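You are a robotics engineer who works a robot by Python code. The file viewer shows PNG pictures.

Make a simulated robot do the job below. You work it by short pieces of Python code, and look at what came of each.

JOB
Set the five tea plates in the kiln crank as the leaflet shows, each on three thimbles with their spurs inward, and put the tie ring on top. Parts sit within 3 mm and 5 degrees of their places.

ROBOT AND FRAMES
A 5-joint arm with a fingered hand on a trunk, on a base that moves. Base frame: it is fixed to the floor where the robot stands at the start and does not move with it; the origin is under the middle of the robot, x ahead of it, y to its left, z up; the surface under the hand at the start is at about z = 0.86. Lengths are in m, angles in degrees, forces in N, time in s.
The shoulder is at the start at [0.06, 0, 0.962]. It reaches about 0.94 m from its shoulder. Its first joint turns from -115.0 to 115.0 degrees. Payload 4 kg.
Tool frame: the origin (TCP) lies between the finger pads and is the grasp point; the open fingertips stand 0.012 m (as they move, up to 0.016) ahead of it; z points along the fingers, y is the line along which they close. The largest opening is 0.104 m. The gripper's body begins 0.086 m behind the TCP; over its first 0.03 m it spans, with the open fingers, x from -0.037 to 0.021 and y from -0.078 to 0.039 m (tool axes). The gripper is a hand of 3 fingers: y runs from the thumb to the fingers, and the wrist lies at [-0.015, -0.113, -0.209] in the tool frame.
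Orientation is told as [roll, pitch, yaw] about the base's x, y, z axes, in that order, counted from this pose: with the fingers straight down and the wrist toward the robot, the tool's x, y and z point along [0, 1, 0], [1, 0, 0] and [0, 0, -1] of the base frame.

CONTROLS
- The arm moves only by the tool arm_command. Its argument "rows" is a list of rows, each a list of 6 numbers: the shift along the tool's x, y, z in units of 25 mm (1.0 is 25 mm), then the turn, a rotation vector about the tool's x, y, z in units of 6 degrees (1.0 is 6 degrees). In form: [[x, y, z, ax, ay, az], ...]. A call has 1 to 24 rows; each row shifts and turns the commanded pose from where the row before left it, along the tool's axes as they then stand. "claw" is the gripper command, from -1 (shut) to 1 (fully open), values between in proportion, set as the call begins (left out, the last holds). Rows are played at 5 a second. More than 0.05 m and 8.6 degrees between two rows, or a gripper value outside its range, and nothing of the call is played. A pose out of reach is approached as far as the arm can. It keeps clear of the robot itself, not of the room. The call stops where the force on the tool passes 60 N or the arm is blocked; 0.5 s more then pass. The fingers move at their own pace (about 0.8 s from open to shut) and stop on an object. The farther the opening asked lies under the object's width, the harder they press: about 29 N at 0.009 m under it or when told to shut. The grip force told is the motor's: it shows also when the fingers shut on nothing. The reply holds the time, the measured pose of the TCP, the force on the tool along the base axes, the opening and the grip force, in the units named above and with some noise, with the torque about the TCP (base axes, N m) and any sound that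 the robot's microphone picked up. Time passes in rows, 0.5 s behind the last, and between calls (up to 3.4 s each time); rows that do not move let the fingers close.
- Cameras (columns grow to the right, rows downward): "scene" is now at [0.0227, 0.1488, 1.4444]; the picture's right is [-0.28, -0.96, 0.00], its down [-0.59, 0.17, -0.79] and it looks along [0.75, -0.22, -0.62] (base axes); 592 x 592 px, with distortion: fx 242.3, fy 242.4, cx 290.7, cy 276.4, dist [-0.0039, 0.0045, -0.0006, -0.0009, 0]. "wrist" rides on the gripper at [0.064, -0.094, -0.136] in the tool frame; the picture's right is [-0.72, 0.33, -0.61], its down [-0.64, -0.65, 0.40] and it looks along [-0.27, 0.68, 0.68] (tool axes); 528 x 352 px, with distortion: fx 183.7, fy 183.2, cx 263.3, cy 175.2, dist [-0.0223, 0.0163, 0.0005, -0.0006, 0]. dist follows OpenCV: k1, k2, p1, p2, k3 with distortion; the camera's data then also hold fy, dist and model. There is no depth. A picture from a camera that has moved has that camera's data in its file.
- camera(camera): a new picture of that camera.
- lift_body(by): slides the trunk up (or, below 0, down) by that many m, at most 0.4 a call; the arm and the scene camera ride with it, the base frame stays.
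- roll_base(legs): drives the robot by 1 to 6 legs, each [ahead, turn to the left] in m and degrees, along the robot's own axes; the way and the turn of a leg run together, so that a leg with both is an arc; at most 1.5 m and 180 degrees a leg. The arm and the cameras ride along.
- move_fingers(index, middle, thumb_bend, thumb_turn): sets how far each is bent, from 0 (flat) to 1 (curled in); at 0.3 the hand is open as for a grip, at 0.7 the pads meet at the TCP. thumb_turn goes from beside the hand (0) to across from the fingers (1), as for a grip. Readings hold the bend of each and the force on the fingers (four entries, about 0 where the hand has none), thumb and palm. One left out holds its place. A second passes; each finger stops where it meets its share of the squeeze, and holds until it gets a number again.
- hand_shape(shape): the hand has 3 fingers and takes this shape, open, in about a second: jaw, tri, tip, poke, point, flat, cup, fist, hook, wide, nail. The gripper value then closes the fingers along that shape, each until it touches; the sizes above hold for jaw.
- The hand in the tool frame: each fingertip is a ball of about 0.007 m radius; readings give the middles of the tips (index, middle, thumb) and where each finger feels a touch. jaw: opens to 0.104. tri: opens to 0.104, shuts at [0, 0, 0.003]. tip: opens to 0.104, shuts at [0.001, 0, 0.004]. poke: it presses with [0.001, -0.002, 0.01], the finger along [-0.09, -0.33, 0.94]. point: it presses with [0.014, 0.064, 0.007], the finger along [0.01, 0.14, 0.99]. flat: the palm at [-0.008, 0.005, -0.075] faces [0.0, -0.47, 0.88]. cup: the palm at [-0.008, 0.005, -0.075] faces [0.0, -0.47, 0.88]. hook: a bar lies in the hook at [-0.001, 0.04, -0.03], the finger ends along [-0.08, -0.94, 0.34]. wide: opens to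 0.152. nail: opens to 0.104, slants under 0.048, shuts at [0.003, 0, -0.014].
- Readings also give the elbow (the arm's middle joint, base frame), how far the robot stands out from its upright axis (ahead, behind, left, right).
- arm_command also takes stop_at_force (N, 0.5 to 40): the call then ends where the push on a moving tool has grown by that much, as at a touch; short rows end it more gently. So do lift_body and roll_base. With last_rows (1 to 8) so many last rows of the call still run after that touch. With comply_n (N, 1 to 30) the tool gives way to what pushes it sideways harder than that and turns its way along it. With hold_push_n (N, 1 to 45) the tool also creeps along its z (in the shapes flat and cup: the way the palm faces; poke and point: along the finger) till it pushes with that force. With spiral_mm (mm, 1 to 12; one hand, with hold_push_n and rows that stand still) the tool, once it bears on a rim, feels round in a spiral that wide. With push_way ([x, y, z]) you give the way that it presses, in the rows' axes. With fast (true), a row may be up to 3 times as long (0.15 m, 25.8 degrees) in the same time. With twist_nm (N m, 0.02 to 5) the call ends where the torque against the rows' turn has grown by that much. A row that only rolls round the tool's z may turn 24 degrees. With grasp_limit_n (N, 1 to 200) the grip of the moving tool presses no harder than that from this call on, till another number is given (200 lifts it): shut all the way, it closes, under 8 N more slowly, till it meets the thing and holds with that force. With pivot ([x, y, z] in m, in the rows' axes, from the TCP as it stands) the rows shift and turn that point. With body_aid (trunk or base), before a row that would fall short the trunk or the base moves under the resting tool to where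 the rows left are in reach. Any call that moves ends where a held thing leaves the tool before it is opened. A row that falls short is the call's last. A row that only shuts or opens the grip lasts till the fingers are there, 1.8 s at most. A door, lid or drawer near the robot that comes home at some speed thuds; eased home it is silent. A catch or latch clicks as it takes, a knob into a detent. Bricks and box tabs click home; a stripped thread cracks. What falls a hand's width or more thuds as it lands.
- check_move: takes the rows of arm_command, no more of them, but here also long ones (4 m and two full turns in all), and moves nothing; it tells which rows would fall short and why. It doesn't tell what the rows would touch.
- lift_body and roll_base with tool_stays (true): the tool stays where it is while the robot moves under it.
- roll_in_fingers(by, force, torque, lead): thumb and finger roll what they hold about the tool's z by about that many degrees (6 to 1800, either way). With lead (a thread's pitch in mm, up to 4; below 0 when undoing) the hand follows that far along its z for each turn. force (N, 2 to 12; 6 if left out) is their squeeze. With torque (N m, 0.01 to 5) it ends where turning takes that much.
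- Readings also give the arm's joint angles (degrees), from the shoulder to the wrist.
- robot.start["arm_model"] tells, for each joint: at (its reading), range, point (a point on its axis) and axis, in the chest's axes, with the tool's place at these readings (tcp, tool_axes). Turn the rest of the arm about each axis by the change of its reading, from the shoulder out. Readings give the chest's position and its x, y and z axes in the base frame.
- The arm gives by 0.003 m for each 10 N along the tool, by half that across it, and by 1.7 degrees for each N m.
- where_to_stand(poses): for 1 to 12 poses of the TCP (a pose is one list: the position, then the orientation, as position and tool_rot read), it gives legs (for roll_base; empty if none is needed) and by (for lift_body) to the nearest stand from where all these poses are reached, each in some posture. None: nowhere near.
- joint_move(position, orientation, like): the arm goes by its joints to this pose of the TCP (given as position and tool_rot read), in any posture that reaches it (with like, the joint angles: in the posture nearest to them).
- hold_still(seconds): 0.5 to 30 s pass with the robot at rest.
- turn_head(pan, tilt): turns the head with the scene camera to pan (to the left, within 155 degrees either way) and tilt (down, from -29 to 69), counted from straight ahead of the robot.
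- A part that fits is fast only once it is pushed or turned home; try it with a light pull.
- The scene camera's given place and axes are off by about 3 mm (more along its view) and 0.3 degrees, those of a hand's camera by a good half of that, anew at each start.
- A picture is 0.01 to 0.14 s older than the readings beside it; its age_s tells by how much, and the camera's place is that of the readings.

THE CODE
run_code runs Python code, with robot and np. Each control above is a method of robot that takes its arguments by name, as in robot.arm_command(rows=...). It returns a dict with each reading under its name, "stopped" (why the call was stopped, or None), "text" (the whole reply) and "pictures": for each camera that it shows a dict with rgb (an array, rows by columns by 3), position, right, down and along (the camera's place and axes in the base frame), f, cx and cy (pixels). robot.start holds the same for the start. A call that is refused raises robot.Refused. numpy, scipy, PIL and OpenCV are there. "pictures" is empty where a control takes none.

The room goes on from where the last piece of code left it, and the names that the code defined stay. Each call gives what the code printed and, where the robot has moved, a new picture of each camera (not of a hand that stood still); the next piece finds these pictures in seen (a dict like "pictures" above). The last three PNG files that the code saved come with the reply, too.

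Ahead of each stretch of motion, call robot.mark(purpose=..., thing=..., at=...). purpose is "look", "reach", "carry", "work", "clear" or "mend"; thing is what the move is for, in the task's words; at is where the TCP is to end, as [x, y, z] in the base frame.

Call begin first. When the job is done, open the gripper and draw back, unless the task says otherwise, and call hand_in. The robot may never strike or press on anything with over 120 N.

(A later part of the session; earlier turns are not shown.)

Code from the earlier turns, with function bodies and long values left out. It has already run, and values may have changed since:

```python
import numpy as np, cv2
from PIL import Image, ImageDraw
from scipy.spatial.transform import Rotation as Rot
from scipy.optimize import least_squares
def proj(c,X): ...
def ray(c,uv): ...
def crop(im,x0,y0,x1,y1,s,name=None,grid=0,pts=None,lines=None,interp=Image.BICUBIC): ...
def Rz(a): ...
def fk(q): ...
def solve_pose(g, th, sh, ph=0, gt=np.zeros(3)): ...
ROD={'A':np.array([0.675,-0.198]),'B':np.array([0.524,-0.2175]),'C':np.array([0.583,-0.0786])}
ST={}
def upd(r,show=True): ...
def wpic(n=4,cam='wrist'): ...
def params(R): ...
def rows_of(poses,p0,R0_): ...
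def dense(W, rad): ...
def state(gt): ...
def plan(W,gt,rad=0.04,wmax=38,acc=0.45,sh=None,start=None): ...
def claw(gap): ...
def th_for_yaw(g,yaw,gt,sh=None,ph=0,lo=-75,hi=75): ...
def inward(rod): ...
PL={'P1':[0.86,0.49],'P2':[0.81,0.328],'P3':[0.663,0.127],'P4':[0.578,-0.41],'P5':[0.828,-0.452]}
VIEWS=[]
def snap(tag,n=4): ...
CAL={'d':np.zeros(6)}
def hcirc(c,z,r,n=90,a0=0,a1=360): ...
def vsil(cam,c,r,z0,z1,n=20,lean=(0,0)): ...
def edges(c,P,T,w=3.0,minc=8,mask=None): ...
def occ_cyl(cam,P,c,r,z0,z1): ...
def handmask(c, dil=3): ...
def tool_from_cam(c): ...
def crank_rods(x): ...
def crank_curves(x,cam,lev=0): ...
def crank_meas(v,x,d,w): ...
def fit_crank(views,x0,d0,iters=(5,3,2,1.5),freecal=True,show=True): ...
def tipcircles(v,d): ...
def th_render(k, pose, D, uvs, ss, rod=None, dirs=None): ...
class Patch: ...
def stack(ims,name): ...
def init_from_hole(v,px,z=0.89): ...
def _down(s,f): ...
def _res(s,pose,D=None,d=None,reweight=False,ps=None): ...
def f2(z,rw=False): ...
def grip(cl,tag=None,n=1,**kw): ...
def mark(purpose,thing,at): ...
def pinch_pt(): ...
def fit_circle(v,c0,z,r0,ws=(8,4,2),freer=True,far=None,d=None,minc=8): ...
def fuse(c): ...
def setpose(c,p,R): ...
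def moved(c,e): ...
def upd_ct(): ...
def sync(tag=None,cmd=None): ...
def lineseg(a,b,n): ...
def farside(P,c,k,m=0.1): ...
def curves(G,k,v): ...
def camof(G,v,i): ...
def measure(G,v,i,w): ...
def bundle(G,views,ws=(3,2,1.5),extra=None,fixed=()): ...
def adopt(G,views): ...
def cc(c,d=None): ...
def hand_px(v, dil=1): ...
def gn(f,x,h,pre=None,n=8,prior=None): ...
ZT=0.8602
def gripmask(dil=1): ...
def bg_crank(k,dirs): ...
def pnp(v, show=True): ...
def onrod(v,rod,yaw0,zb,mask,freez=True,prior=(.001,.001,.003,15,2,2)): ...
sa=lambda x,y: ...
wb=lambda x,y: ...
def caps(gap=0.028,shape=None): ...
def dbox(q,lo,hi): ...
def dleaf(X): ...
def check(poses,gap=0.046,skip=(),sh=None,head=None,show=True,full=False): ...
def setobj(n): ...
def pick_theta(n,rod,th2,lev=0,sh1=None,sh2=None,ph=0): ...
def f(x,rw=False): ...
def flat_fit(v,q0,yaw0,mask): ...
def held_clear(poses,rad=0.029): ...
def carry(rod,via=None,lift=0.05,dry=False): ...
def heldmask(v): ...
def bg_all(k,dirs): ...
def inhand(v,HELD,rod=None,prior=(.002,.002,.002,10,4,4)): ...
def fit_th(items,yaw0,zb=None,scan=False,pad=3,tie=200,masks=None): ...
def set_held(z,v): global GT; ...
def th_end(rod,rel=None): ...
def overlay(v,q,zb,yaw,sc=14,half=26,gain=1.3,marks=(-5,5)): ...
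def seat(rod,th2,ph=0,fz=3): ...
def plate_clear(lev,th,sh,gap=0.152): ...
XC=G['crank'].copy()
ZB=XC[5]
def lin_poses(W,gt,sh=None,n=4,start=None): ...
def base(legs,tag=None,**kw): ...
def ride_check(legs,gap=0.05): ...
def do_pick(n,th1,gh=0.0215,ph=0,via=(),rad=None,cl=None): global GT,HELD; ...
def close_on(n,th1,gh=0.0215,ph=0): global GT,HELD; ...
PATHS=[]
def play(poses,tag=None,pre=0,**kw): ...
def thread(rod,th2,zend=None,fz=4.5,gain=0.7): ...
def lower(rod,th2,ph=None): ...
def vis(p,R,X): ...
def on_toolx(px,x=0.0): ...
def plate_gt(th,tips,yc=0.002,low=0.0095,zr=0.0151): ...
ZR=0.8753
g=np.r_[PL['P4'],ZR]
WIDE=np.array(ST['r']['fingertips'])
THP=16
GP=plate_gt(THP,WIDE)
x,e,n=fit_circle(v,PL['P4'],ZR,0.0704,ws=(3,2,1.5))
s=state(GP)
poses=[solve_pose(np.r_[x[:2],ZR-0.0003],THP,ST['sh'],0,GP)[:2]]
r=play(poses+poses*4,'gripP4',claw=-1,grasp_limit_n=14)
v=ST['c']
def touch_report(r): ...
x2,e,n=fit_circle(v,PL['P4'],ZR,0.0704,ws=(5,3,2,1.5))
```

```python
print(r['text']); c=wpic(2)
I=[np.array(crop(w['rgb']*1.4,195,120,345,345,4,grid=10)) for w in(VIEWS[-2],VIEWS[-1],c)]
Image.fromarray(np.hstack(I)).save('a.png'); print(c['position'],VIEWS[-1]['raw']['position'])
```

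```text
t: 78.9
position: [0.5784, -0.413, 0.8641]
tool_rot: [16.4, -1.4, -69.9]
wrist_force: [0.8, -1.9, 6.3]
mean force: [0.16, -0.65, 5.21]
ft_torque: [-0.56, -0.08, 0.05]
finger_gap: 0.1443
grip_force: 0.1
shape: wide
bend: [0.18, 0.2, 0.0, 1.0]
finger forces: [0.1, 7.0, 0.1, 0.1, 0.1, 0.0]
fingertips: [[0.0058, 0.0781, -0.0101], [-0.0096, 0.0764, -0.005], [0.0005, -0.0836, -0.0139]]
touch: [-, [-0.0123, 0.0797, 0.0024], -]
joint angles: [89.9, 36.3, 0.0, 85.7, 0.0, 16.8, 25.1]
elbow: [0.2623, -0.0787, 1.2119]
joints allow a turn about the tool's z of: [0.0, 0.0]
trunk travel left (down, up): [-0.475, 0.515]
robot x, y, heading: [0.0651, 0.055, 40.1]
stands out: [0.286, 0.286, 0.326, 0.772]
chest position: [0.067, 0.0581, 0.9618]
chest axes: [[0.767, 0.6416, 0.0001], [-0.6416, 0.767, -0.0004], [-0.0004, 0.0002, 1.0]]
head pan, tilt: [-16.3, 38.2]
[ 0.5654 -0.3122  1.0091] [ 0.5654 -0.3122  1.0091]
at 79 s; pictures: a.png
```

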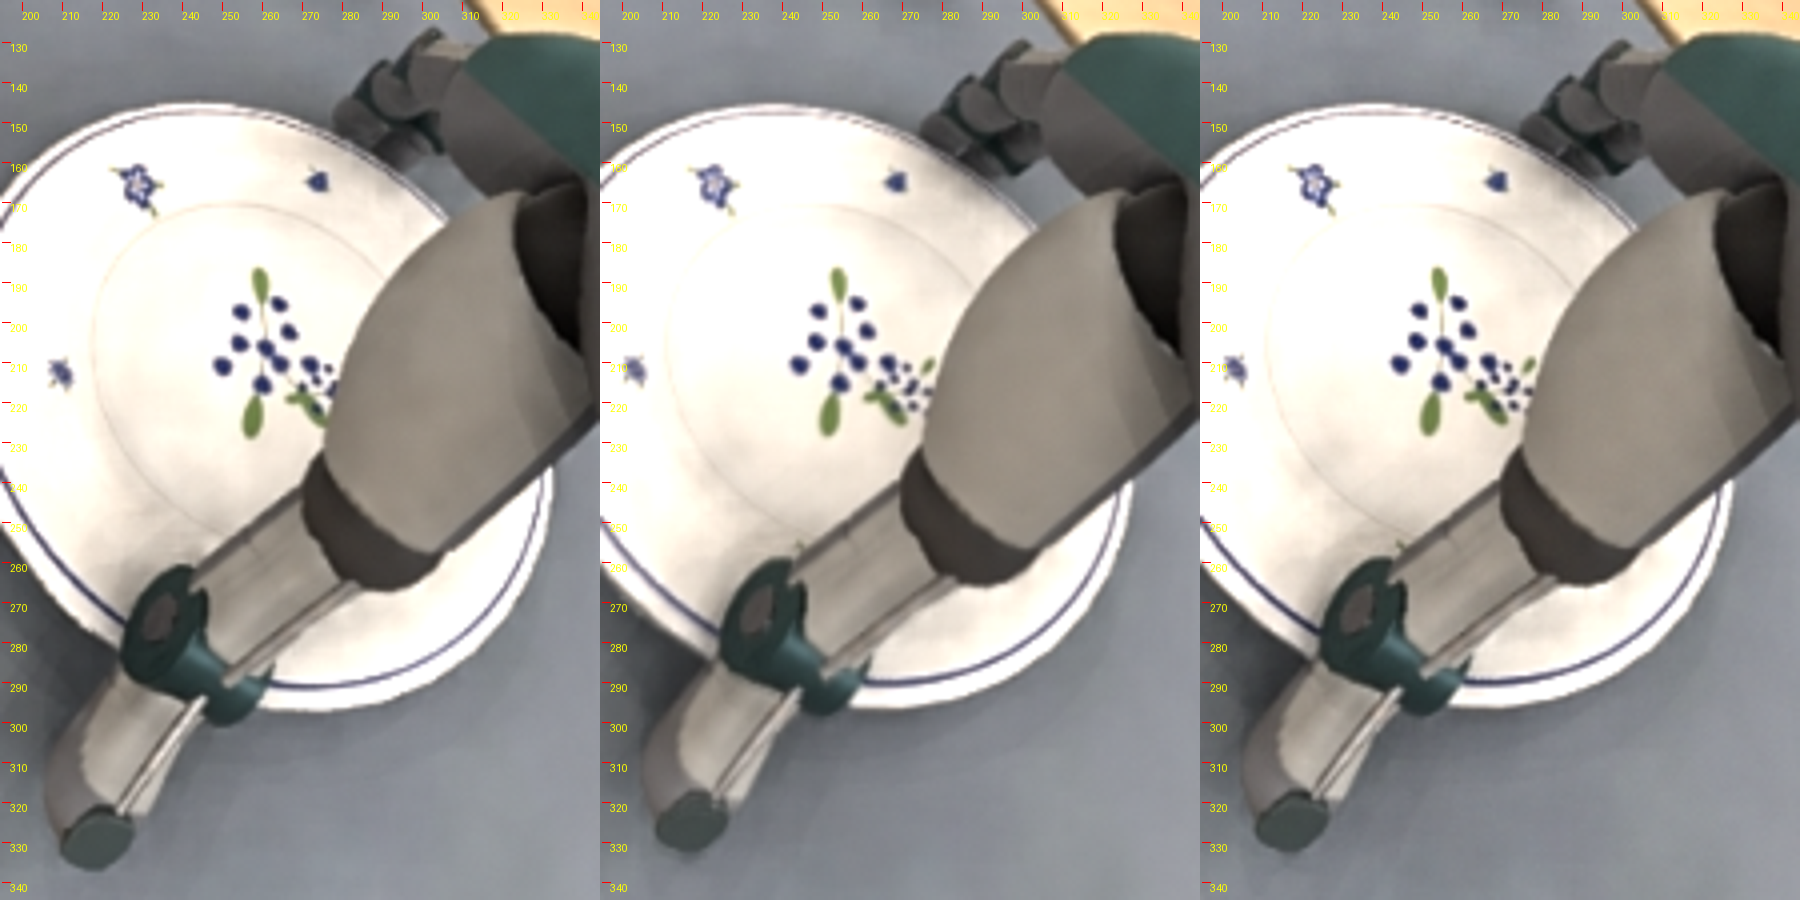

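```python
mark('mend','tea plate',poses[0][0])
ST['p'],ST['R']=poses[0]     # the commanded pose, to which the arm springs back
GP=plate_gt(THP,WIDE,yc=0.005)
pz=solve_pose(np.r_[x2[:2],ZR+0.0012],THP,ST['sh'],0.7,GP)[:2]
r=play([poses[0],poses[0],pz,pz,pz],'atP4b',claw=1); v=ST['c']; v['use']=['P5']; pnp(v); touch_report(r)
x,e,n=fit_circle(v,x2[:2],ZR,0.0704,ws=(3,2,1.5)); s=state(GP); print(x,e,n,s,'off y,h mm',Rz(-params(ST['R'])[0])[:2,:2]@(x[:2]-s[:2])*1000)
print([(round((ST['p']+ST['R']@t)[2]-ZT,4),round(np.linalg.norm((ST['p']+ST['R']@t)[:2]-x[:2])-0.0774,4)) for t in r['fingertips']])
```

```text
t 82.5 F [0.41, 0.18, -0.09] gap 0.1517 0.0  
  err mm [-0.4 -1.2  1.4] deg [-0.05 -0.13 -0.2 ]
pnp [-0.7  0.9 -0.2 -0.6 -0.5  1.1] [(100, 0.44)]
ff [0.0, 0.1, 0.1, 0.0, 0.0, 0.0] bend [0.15, 0.16, 0.0, 1.0] gap 0.1517
[ 0.5752 -0.4128  0.0694] 0.2716733814303573 68 [ 0.5742 -0.4129  0.8777 16.124   0.5722] off y,h mm [0.2904 0.9748]
[(np.float64(0.0159), np.float64(0.0001)), (np.float64(0.0127), np.float64(0.0022)), (np.float64(0.0186), np.float64(0.0118))]
at 83 s; pictures: scene, wrist
```

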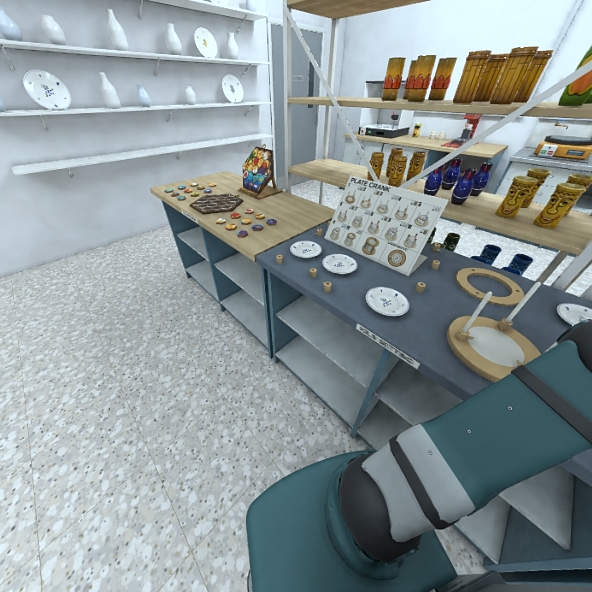

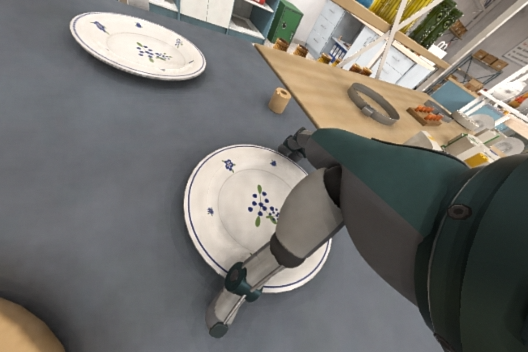

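```python
def circ3(z,r,n=140,dz=0):
    Rm=Rot.from_rotvec([z[3],z[4],0],degrees=True).as_matrix(); P,T=hcirc((0,0),dz,r,n); return P@Rm.T+z[:3],T@Rm.T
def blue_line(k,P,T,w,mask):
    u=proj(k,P); t=proj(k,P+T*1e-4)-u; t/=np.linalg.norm(t,axis=1)[:,None]; n=np.c_[-t[:,1],t[:,0]]; s=np.arange(-w-3,w+3.01,0.25); im=k['rgb'].astype(np.float32)[...,0]; prof=0
    for kk in(-1.5,-0.75,0,0.75,1.5):
        q=(u+kk*t)[:,None,:]+s[None,:,None]*n[:,None,:]; prof=prof+cv2.remap(im,q[...,0].astype(np.float32),q[...,1].astype(np.float32),cv2.INTER_CUBIC,borderMode=cv2.BORDER_REPLICATE)/5
    g=np.minimum(np.roll(prof,7,1),np.roll(prof,-7,1))-prof; g[:,np.abs(s)>w]=-99; j=g.argmax(1); I=np.arange(len(j))
    a,b,d=prof[I,j-2],prof[I,j],prof[I,j+2]; off=s[j]+np.clip(0.25*(a-d)/np.maximum(a-2*b+d,1e-6),-.5,.5)
    ok=(g[I,j]>20)&(u[:,0]>3)&(u[:,0]<524)&(u[:,1]>3)&(u[:,1]<348); ok&=~mask[np.clip(u[:,1].round().astype(int),0,351),np.clip(u[:,0].round().astype(int),0,527)]
    return u+off[:,None]*n,n,ok
PLD=dict(rb=0.0672,dz=0.0003,r=0.0703)
def plate_pose(v,z0,freeb=False,ws=(5,3,2,1.5),edge=True,tiltp=3.0,rods=True):
    k=cc(v); z=np.r_[z0,PLD['rb'],PLD['dz']].astype(float); hm=handmask(v,4)
    for w in ws:
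        P,T=circ3(z,z[5],dz=z[6]); e1,n1,ok1=blue_line(k,P,T,w,hm); P2,T2=circ3(z,PLD['r']); e2,n2,ok2=edges(k,P2,T2,min(w,1.2),12,hm); ok2&=edge and w<2.5
        if rods:
            for q in ROD.values(): ok1&=~occ_cyl(k,P,q,0.008,0.87,1.06); ok2&=~occ_cyl(k,P2,q,0.008,0.87,1.06)
        def f(y):
            rb,dz=(y[5],y[6]) if freeb else (PLD['rb'],PLD['dz'])
            return np.r_[((proj(k,circ3(y,rb,dz=dz)[0])-e1)*n1).sum(1)[ok1],0.5*((proj(k,circ3(y,PLD['r'])[0])-e2)*n2).sum(1)[ok2],0.2*(y[3:5]-z0[3:5])/tiltp]
        s=least_squares(f,z,loss='soft_l1' if w>2.5 else 'cauchy',f_scale=0.3,x_scale=[.001]*3+[1,1,.001,.001]); z=s.x
    return z,float(np.median(np.abs(s.fun))),int(ok1.sum()),int(ok2.sum()),np.vstack([e1[ok1],e2[ok2]])
for tag in('preP4','hovP4','atP4','hovT3'):
    w=[w for w in VIEWS if w['tag']==tag][0]; o=plate_pose(w,np.r_[PL['P4'],ZR,0,0],True,tiltp=0.1); print(tag,o[:4])
```

```text
preP4 (array([ 0.5126, -0.2767,  1.0186, -0.0002,  0.0273,  0.0085,  0.0853]), 0.03657284703944881, 74, 14)
hovP4 (array([ 0.5879, -0.5473,  0.302 ,  0.0024, -0.0137,  0.1568,  0.3698]), 0.04590108308292451, 51, 30)
atP4 (array([ 0.569 , -0.3119,  0.937 ,  0.0322,  0.0571,  0.001 ,  0.0695]), 0.03058522775533057, 73, 5)
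hovT3 (array([ 1.1199, -0.6113,  0.4717, -0.0203,  0.1047,  0.2576, -0.1364]), 0.0547552426754247, 89, 54)
at 83 s; pictures: none, as the robot has not moved
```

```python
def plate_pose(v,z0,freeb=False,ws=(5,3,2,1.5),edge=True,tiltp=3.0,rods=True):
    k=cc(v); z0=np.array(z0,float); z=np.r_[z0,PLD['rb'],PLD['r'],PLD['dz']].astype(float); hm=handmask(v,4)
    for w in ws:
        P,T=circ3(z,z[5]); e1,n1,ok1=blue_line(k,P,T,w,hm); P2,T2=circ3(z,z[6],dz=z[7]); e2,n2,ok2=edges(k,P2,T2,min(w,1.3),12,hm); ok2&=edge and w<2.5
        if rods:
            for q in ROD.values(): ok1&=~occ_cyl(k,P,q,0.008,0.87,1.06); ok2&=~occ_cyl(k,P2,q,0.008,0.87,1.06)
        def f(y):
            pr=np.r_[(y[2]-z0[2])*1e4,(y[6]-PLD['r'])*100,(y[7]-PLD['dz'])*100] if freeb else (y[5:]-[PLD['rb'],PLD['r'],PLD['dz']])*1e5
            return np.r_[((proj(k,circ3(y,y[5])[0])-e1)*n1).sum(1)[ok1],0.5*((proj(k,circ3(y,y[6],dz=y[7])[0])-e2)*n2).sum(1)[ok2],0.2*(y[3:5]-z0[3:5])/tiltp,pr]
        nd=ok1.sum()+ok2.sum()
        def fr(y):
            r_=f(y); r_[:nd]=np.sign(r_[:nd])*0.3*np.sqrt(np.log1p((r_[:nd]/0.3)**2)) if w<2.5 else r_[:nd]/np.sqrt(1+np.abs(r_[:nd])/0.5); return r_
        s=least_squares(fr,z,x_scale=[.001]*3+[1,1,.001,.001,.001]); z=s.x
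    return z,round(float(np.median(np.abs(s.fun))),3),int(ok1.sum()),int(ok2.sum()),np.vstack([e1[ok1],e2[ok2]])
PLD['dz']=-0.0008; ZR=0.8760
for tag in('preP4','hovP4','atP4','hovT3','atT3'):
    w=[w for w in VIEWS if w['tag']==tag][0]; o=plate_pose(w,np.r_[PL['P4'],ZR,0,0],True,tiltp=0.1); print(tag,o[:4])
```

```text
preP4 (array([ 0.5763, -0.4111,  0.876 , -0.0449, -0.0239,  0.0667,  0.0703, -0.0005]), 0.045, 74, 140)
hovP4 (array([ 0.5761, -0.411 ,  0.876 , -0.0744, -0.0262,  0.0669,  0.0702, -0.0006]), 0.035, 51, 75)
atP4 (array([ 0.576 , -0.4111,  0.876 , -0.0398,  0.0237,  0.067 ,  0.0703, -0.0007]), 0.042, 73, 84)
hovT3 (array([ 0.5765, -0.411 ,  0.876 , -0.1846, -0.032 ,  0.0669,  0.0703, -0.001 ]), 0.058, 89, 140)
atT3 (array([ 0.5767, -0.4116,  0.876 , -0.0142,  0.0313,  0.0667,  0.0702, -0.0008]), 0.043, 59, 90)
at 83 s; pictures: none, as the robot has not moved
```

```python
PLD.update(rb=0.0669,r=0.0703,dz=-0.0007)
def plate_vs_hand(v,z0,**kw):
    o=plate_pose(v,z0,**kw); z=o[0]; p,R=tool_from_cam(v); Rm=Rot.from_rotvec([z[3],z[4],0],degrees=True).as_matrix(); T_=[Rm.T@(p+R@t-z[:3]) for t in v['tips']]
    print('plate',z[:3],'tilt',z[3:5].round(1),o[1:4],'in tool',R.T@(z[:3]-p),'| tips (above rim, out from touch) mm',[(round(t[2]*1000,1),round((np.hypot(t[0],t[1])-0.0773)*1000,1)) for t in T_]); return z[:5],o[4]
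for tag in('atP4','gripP4','atP4b'):
    w=[w for w in VIEWS if w['tag']==tag][0]; z,pts=plate_vs_hand(w,np.r_[x2[:2],ZR,0,0])
crop(w['rgb'],170,120,360,350,4,'a.png',pts=pts)
```

```text
plate [ 0.576  -0.4109  0.8762] tilt [-0.1  0.1] (0.056, 73, 84) in tool [-0.0024  0.0022 -0.0159] | tips (above rim, out from touch) mm [(np.float64(0.3), np.float64(3.2)), (np.float64(-5.6), np.float64(3.9)), (np.float64(-0.1), np.float64(7.9))]
plate [ 0.5753 -0.4122  0.8765] tilt [-0.1 -0. ] (0.064, 65, 82) in tool [ 0.0018  0.0008 -0.0133] | tips (above rim, out from touch) mm [(np.float64(-0.2), np.float64(0.2)), (np.float64(-9.4), np.float64(-1.0)), (np.float64(-1.8), np.float64(7.1))]
plate [ 0.574  -0.4127  0.8766] tilt [-0.1 -0. ] (0.061, 71, 80) in tool [-0.0014  0.0048 -0.0149] | tips (above rim, out from touch) mm [(np.float64(-0.6), np.float64(0.8)), (np.float64(-3.8), np.float64(2.7)), (np.float64(2.4), np.float64(11.4))]
at 83 s; pictures: a.png
```

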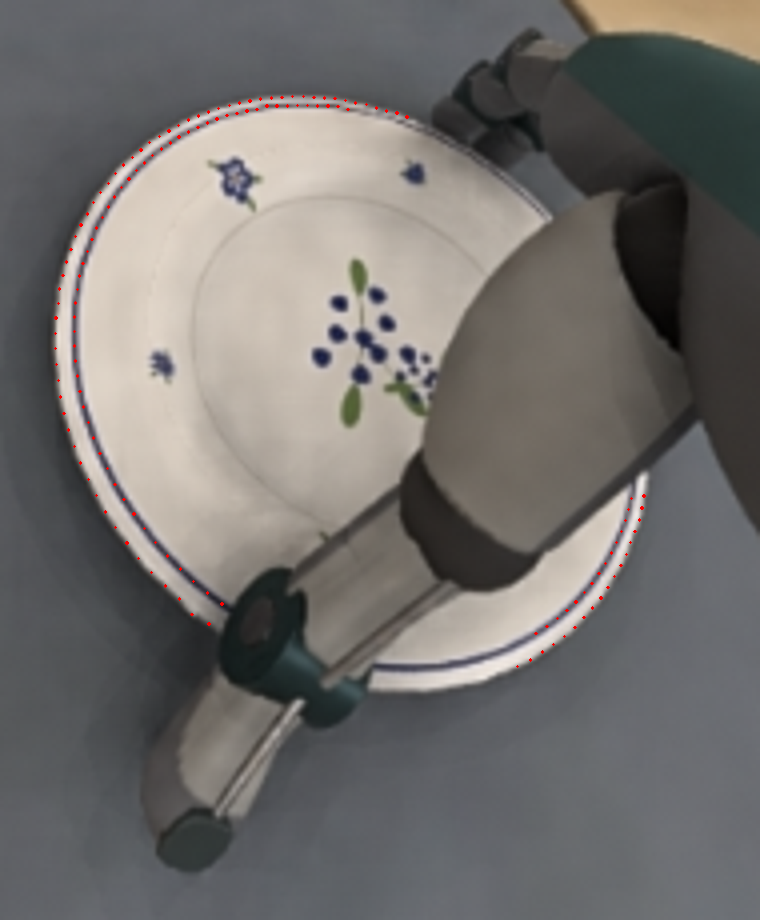

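```python
s=state(GP); yv=ST['R'][:,1]
r=play([solve_pose(s[:3]+[0,0,-0.002]-0.001*yv,THP,ST['sh'],0.5,GP)[:2]]); z,_=plate_vs_hand(ST['c'],z)
r=upd(robot.move_fingers(thumb_bend=0.5)); v=sync('gripP4b'); print(r['text']); touch_report(r); z,pts=plate_vs_hand(v,z)
crop(v['rgb']*1.2,170,120,360,350,4,'a.png',lines=tipcircles(v,CAL['d']))
```

```text
t 83.1 F [0.1, 0.0, 1.1] gap 0.1517 0.0  
  err mm [ 0.9 -0.5 -2.2] deg [ 0.19 -0.01 -0.18]
plate [ 0.5753 -0.4136  0.8756] tilt [-0.   0.1] (0.053, 68, 80) in tool [-0.0003  0.0062 -0.0179] | tips (above rim, out from touch) mm [(np.float64(-3.8), np.float64(-0.6)), (np.float64(-7.0), np.float64(1.3)), (np.float64(-0.8), np.float64(12.8))]
t 84.4 stop None p [0.5781, -0.4051, 0.8643] [15.9, 1.3, -70.4] F [0.6, 4.5, 8.1] [0.56, 0.29, -0.24] gap 0.1396 10.2
t: 84.4
position: [0.5781, -0.4051, 0.8643]
tool_rot: [15.9, 1.3, -70.4]
wrist_force: [0.6, 4.5, 8.1]
mean force: [-0.15, 2.16, 4.03]
ft_torque: [0.56, 0.29, -0.24]
finger_gap: 0.1396
grip_force: 10.2
shape: fingers
bend: [0.11, 0.15, 0.17, 1.0]
finger forces: [4.1, 2.1, 0.1, 0.0, 14.6, 0.0]
fingertips: [[0.0061, 0.086, -0.0169], [-0.011, 0.0851, -0.014], [-0.0095, -0.0683, -0.0027]]
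touch: [[0.006, 0.08, -0.0162], [-0.0106, 0.0795, -0.0176], [-0.01, -0.0603, -0.0056]]
joint angles: [89.5, 36.5, 0.0, 84.4, 0.0, 20.6, 26.3]
elbow: [0.265, -0.0802, 1.2162]
trunk travel left (down, up): [-0.475, 0.515]
robot x, y, heading: [0.0651, 0.0551, 40.1]
stands out: [0.286, 0.286, 0.326, 0.774]
chest position: [0.0683, 0.0581, 0.9608]
chest axes: [[0.7668, 0.6419, -0.0003], [-0.6419, 0.7668, -0.0008], [-0.0003, 0.0008, 1.0]]
head pan, tilt: [-16.3, 38.2]
ff [4.1, 2.1, 0.1, 0.0, 14.6, 0.0] bend [0.11, 0.15, 0.17, 1.0] gap 0.1396
[ 0.0061  0.086  -0.0169] [ 0.006   0.08   -0.0162] tip z 0.0186 touch z 0.018
[-0.011   0.0851 -0.014 ] [-0.0106  0.0795 -0.0176] tip z 0.0111 touch z 0.0148
[-0.0095 -0.0683 -0.0027] [-0.01   -0.0603 -0.0056] tip z 0.0044 touch z 0.0069
plate [ 0.5767 -0.4189  0.8772] tilt [-1.8 -1. ] (0.055, 64, 78) in tool [-0.0026  0.0126 -0.0158] | tips (above rim, out from touch) mm [(np.float64(-1.0), np.float64(-3.4)), (np.float64(-8.3), np.float64(-4.8)), (np.float64(-9.7), np.float64(4.4))]
at 84 s; pictures: scene, wrist, a.png
```

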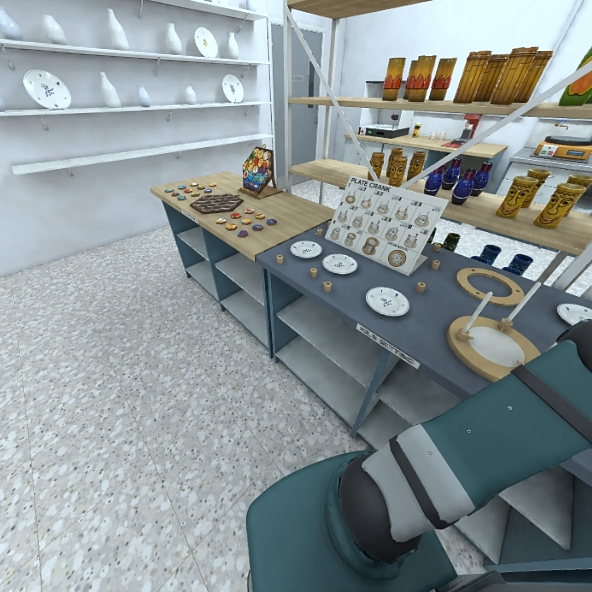

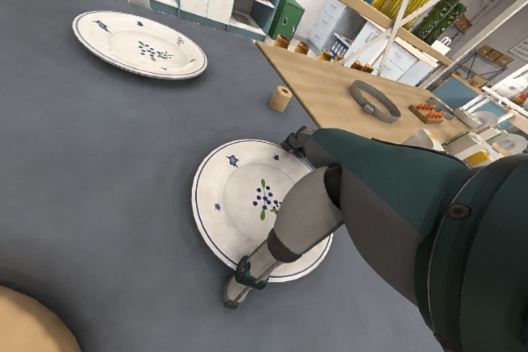

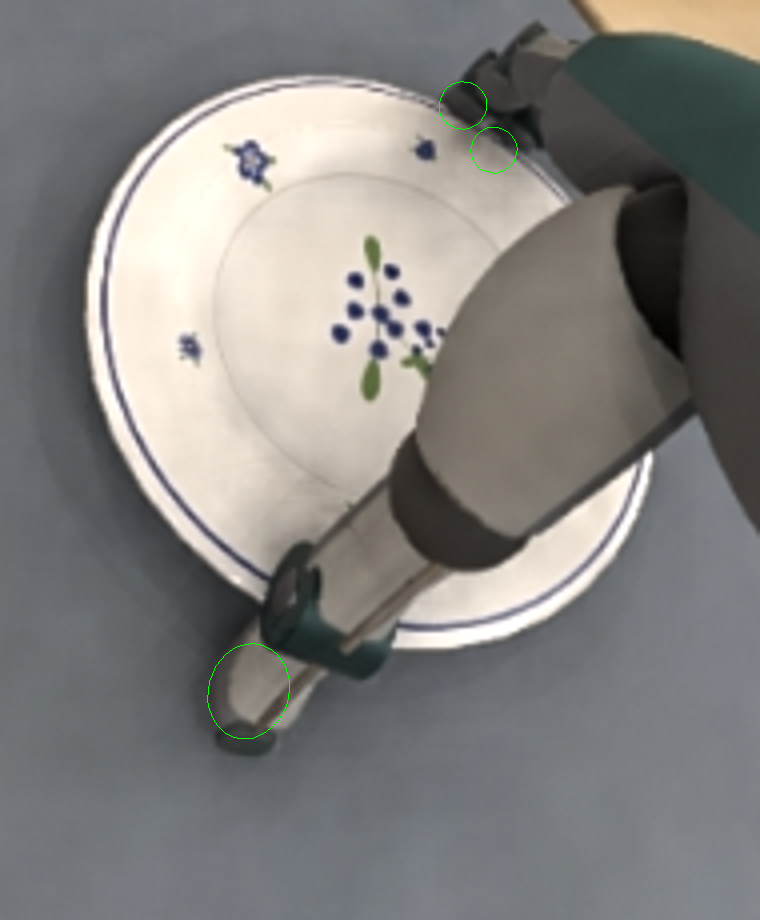

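```python
mark('carry','tea plate',np.r_[XC[:2],0.888])
pc,Rc=PATHS[-1]['poses'][-1]; ST['p'],ST['R']=pc,Rc
poses=[(pc+[0,0,dz],Rc) for dz in(0.002,0.006,0.011,0.016,0.019,0.02,0.02,0.02)]
r=play(poses,'liftP4'); v=ST['c']; touch_report(r); z,pts=plate_vs_hand(v,z+[0,0,0.015,0,0],ws=(9,5,3,2,1.5)); print(r['ft_torque'])
crop(v['rgb']*1.2,170,120,360,350,4,'a.png',lines=tipcircles(v,CAL['d']),pts=pts)
```

```text
t 86.1 F [0.53, 0.11, 5.47] gap 0.1212 4.5  
  err mm [ 0.4 -1.1  1. ] deg [ 0.23 -0.01 -0.22]
ff [3.1, 1.2, 0.1, 0.1, 4.9, 0.0] bend [0.13, 0.16, 0.32, 1.0] gap 0.1212
[ 0.0054  0.0829 -0.0147] [ 0.0069  0.078  -0.0152] tip z 0.0361 touch z 0.0371
[-0.0103  0.0832 -0.0142] [-0.0112  0.0778 -0.0178] tip z 0.0313 touch z 0.0345
[-0.0156 -0.0497  0.0021] [-0.018  -0.0489  0.0077] tip z 0.0158 touch z 0.0097
plate [ 0.5736 -0.4203  0.8844] tilt [-12.2  -3.7] (0.06, 69, 81) in tool [-0.0073  0.0117 -0.0051] | tips (above rim, out from touch) mm [(np.float64(-4.0), np.float64(-4.5)), (np.float64(-9.0), np.float64(-5.7)), (np.float64(5.3), np.float64(-15.1))]
[0.14, 0.12, -0.03]
at 86 s; pictures: scene, wrist, a.png
```

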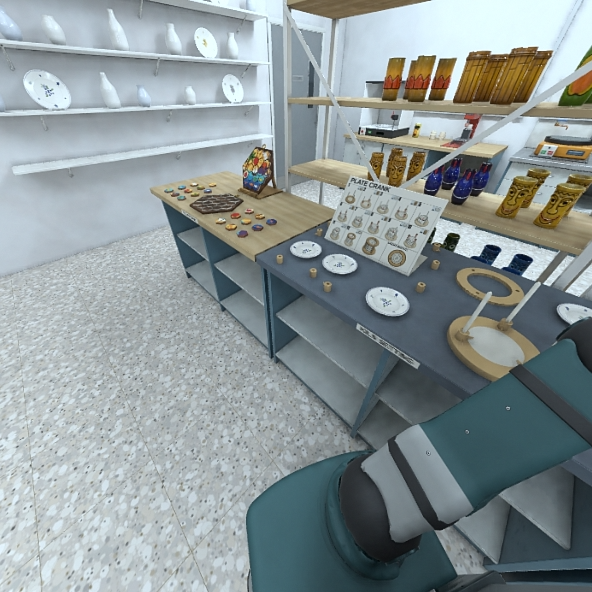

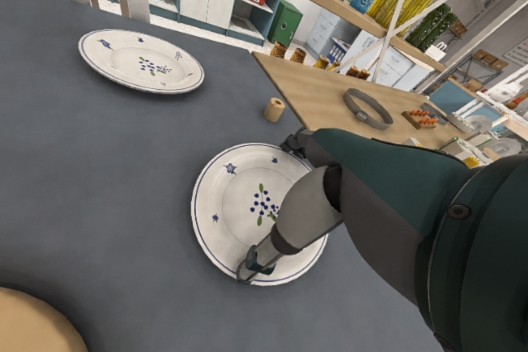

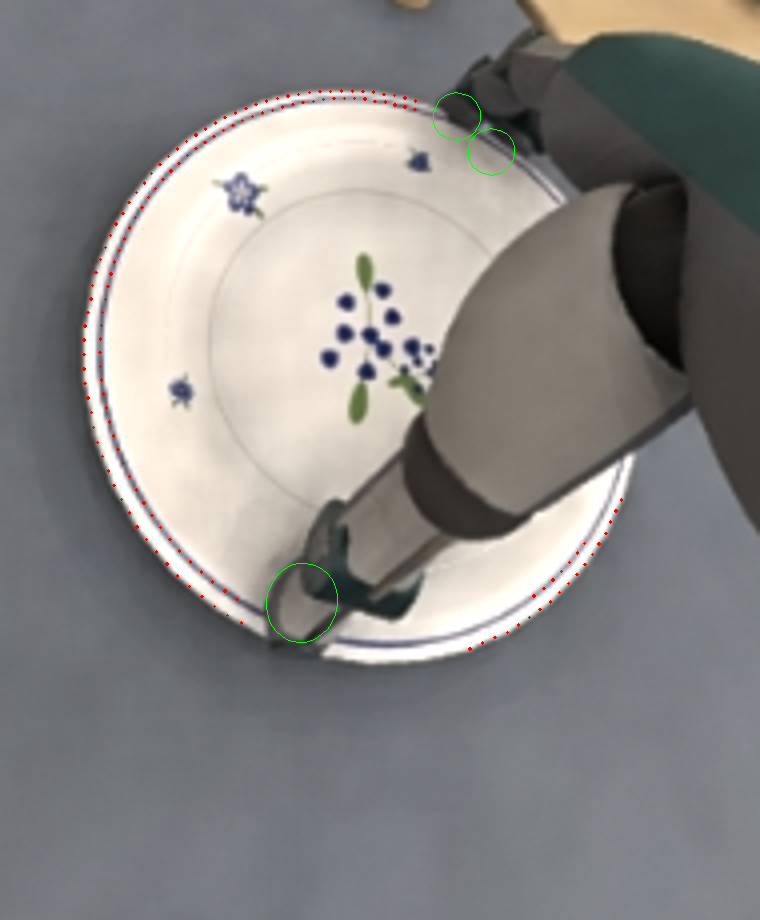

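```python
tg=lambda t:[w for w in VIEWS if w['tag']==t][-1]
ws=[tg(t) for t in('atP4','gripP4','gripP4b','liftP4','start','hovT3','gripT2')]
I=[np.array(crop(w['rgb']*1.4,200,215,300,345,5,grid=10,pts=[proj(cc(w),tool_from_cam(w)[0]+tool_from_cam(w)[1]@w['tips'][2])[0]])) for w in ws]
stack([np.hstack(I[:4]),np.hstack(I[4:])],'a.png')
for w in ws: print(w['tag'],w['tips'][2],w['log']['bend'])
```

```text
atP4 [-0.0004 -0.083  -0.0148] [0.14, 0.16, 0.0, 1.0]
gripP4 [ 0.0005 -0.0836 -0.0139] [0.18, 0.2, 0.0, 1.0]
gripP4b [-0.0095 -0.0683 -0.0027] [0.11, 0.15, 0.17, 1.0]
liftP4 [-0.0156 -0.0497  0.0021] [0.13, 0.16, 0.32, 1.0]
start [ 0.0004 -0.0587  0.0023] [0.31, 0.9, 0.3, 0.97]
hovT3 [ 0.0005 -0.0331  0.0034] [0.5, 0.93, 0.52, 1.0]
gripT2 [ 0.0002 -0.0193  0.003 ] [0.62, 0.96, 0.61, 1.0]
at 86 s; pictures: a.png
```

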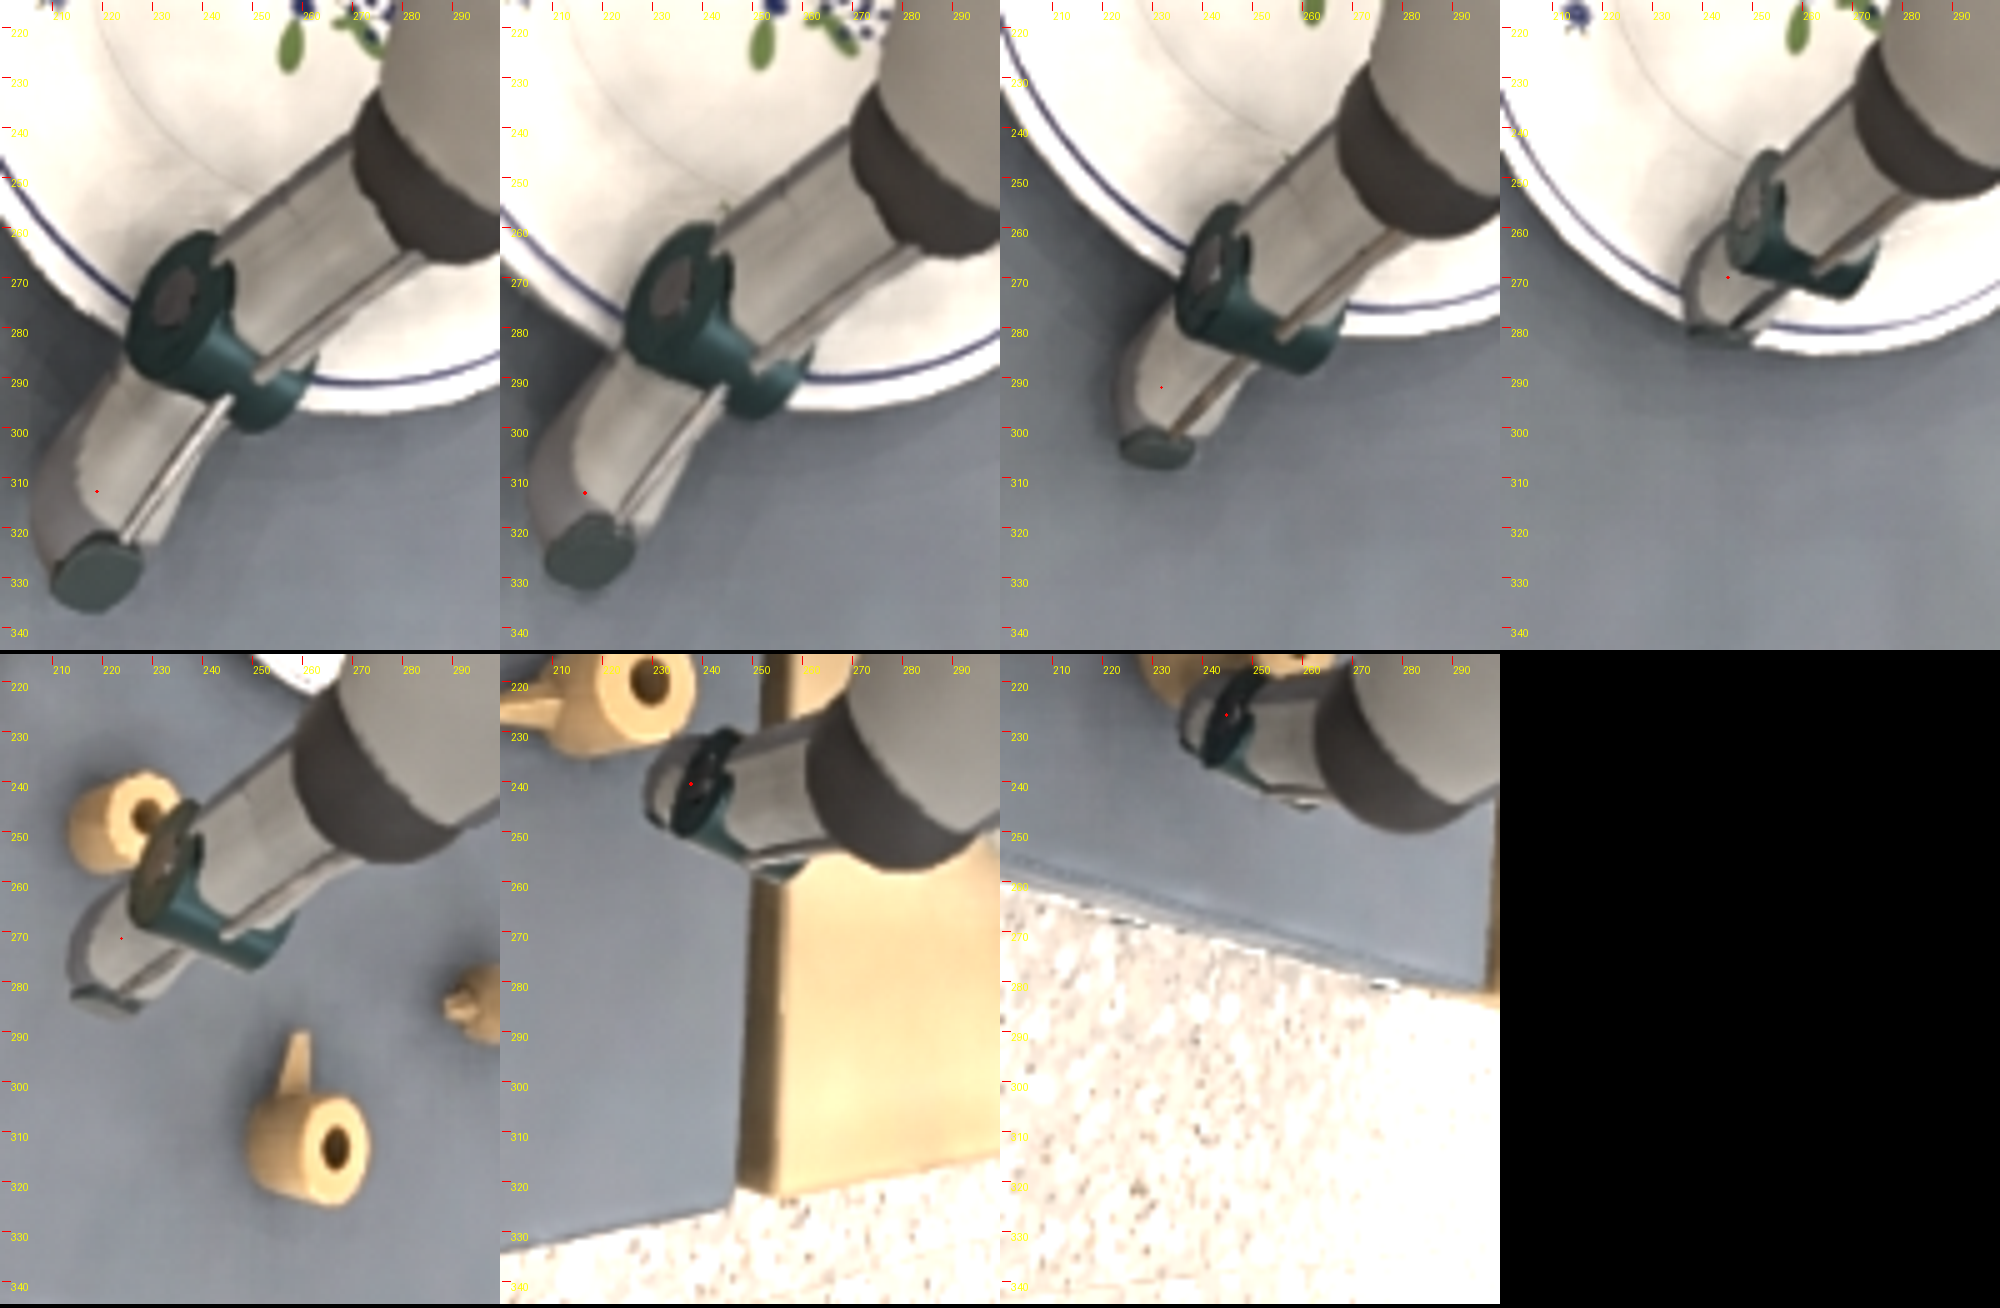

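```python
def toolray(px):
    c=setpose(dict(VIEWS[0]),np.zeros(3),np.eye(3)); k=cc(c); return k['position'],ray(k,px)
def on_x(px,x):
    o,d=toolray(px); return (o+d*((x-o[0])/d[:,0])[:,None])
for t,near in(('atP4',(234.5,273.3)),('gripP4',(234.3,271.7)),('gripP4b',(241.5,267)),('liftP4',(249.5,255)),('start',(230.5,256)),('hovT3',(240,241)),('gripT2',(245,226.5))):
    tip=tg(t)['tips'][2]; o=[]
    for hx in(0.007,0.009):
        X=on_x(near,tip[0]*0.75+hx)[0]; d=tip-X; o.append((X[1:].round(4),round(np.hypot(d[1],d[2]),4),round(np.degrees(np.arctan2(-d[1],d[2])))))
    print(t,tip,o)
I=[np.array(crop(tg(t)['rgb']*2.2,245,120,335,210,6,grid=10,pts=[proj(cc(tg(t)),tool_from_cam(tg(t))[0]+tool_from_cam(tg(t))[1]@tg(t)['tips'][j])[0] for j in(0,1)])) for t in('preP4','gripP4','gripP4b','start','hovT3','gripT2')]
stack([np.hstack(I[:3]),np.hstack(I[3:])],'a.png')
```

```text
atP4 [-0.0004 -0.083  -0.0148] [(array([-0.0643, -0.0273]), np.float64(0.0225), 56), (array([-0.0654, -0.0312]), np.float64(0.0241), 47)]
gripP4 [ 0.0005 -0.0836 -0.0139] [(array([-0.0637, -0.0275]), np.float64(0.0241), 56), (array([-0.0648, -0.0315]), np.float64(0.0257), 47)]
gripP4b [-0.0095 -0.0683 -0.0027] [(array([-0.0565, -0.0196]), np.float64(0.0206), 35), (array([-0.0578, -0.0233]), np.float64(0.0232), 27)]
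liftP4 [-0.0156 -0.0497  0.0021] [(array([-0.0451, -0.0153]), np.float64(0.018), 15), (array([-0.0466, -0.0189]), np.float64(0.0213), 8)]
start [ 0.0004 -0.0587  0.0023] [(array([-0.0521, -0.0124]), np.float64(0.0161), 24), (array([-0.0537, -0.0169]), np.float64(0.0198), 14)]
hovT3 [ 0.0005 -0.0331  0.0034] [(array([-0.0412, -0.0164]), np.float64(0.0214), -22), (array([-0.0432, -0.0208]), np.float64(0.0263), -23)]
gripT2 [ 0.0002 -0.0193  0.003 ] [(array([-0.0278, -0.013 ]), np.float64(0.0181), -28), (array([-0.0303, -0.0175]), np.float64(0.0233), -28)]
at 86 s; pictures: a.png
```

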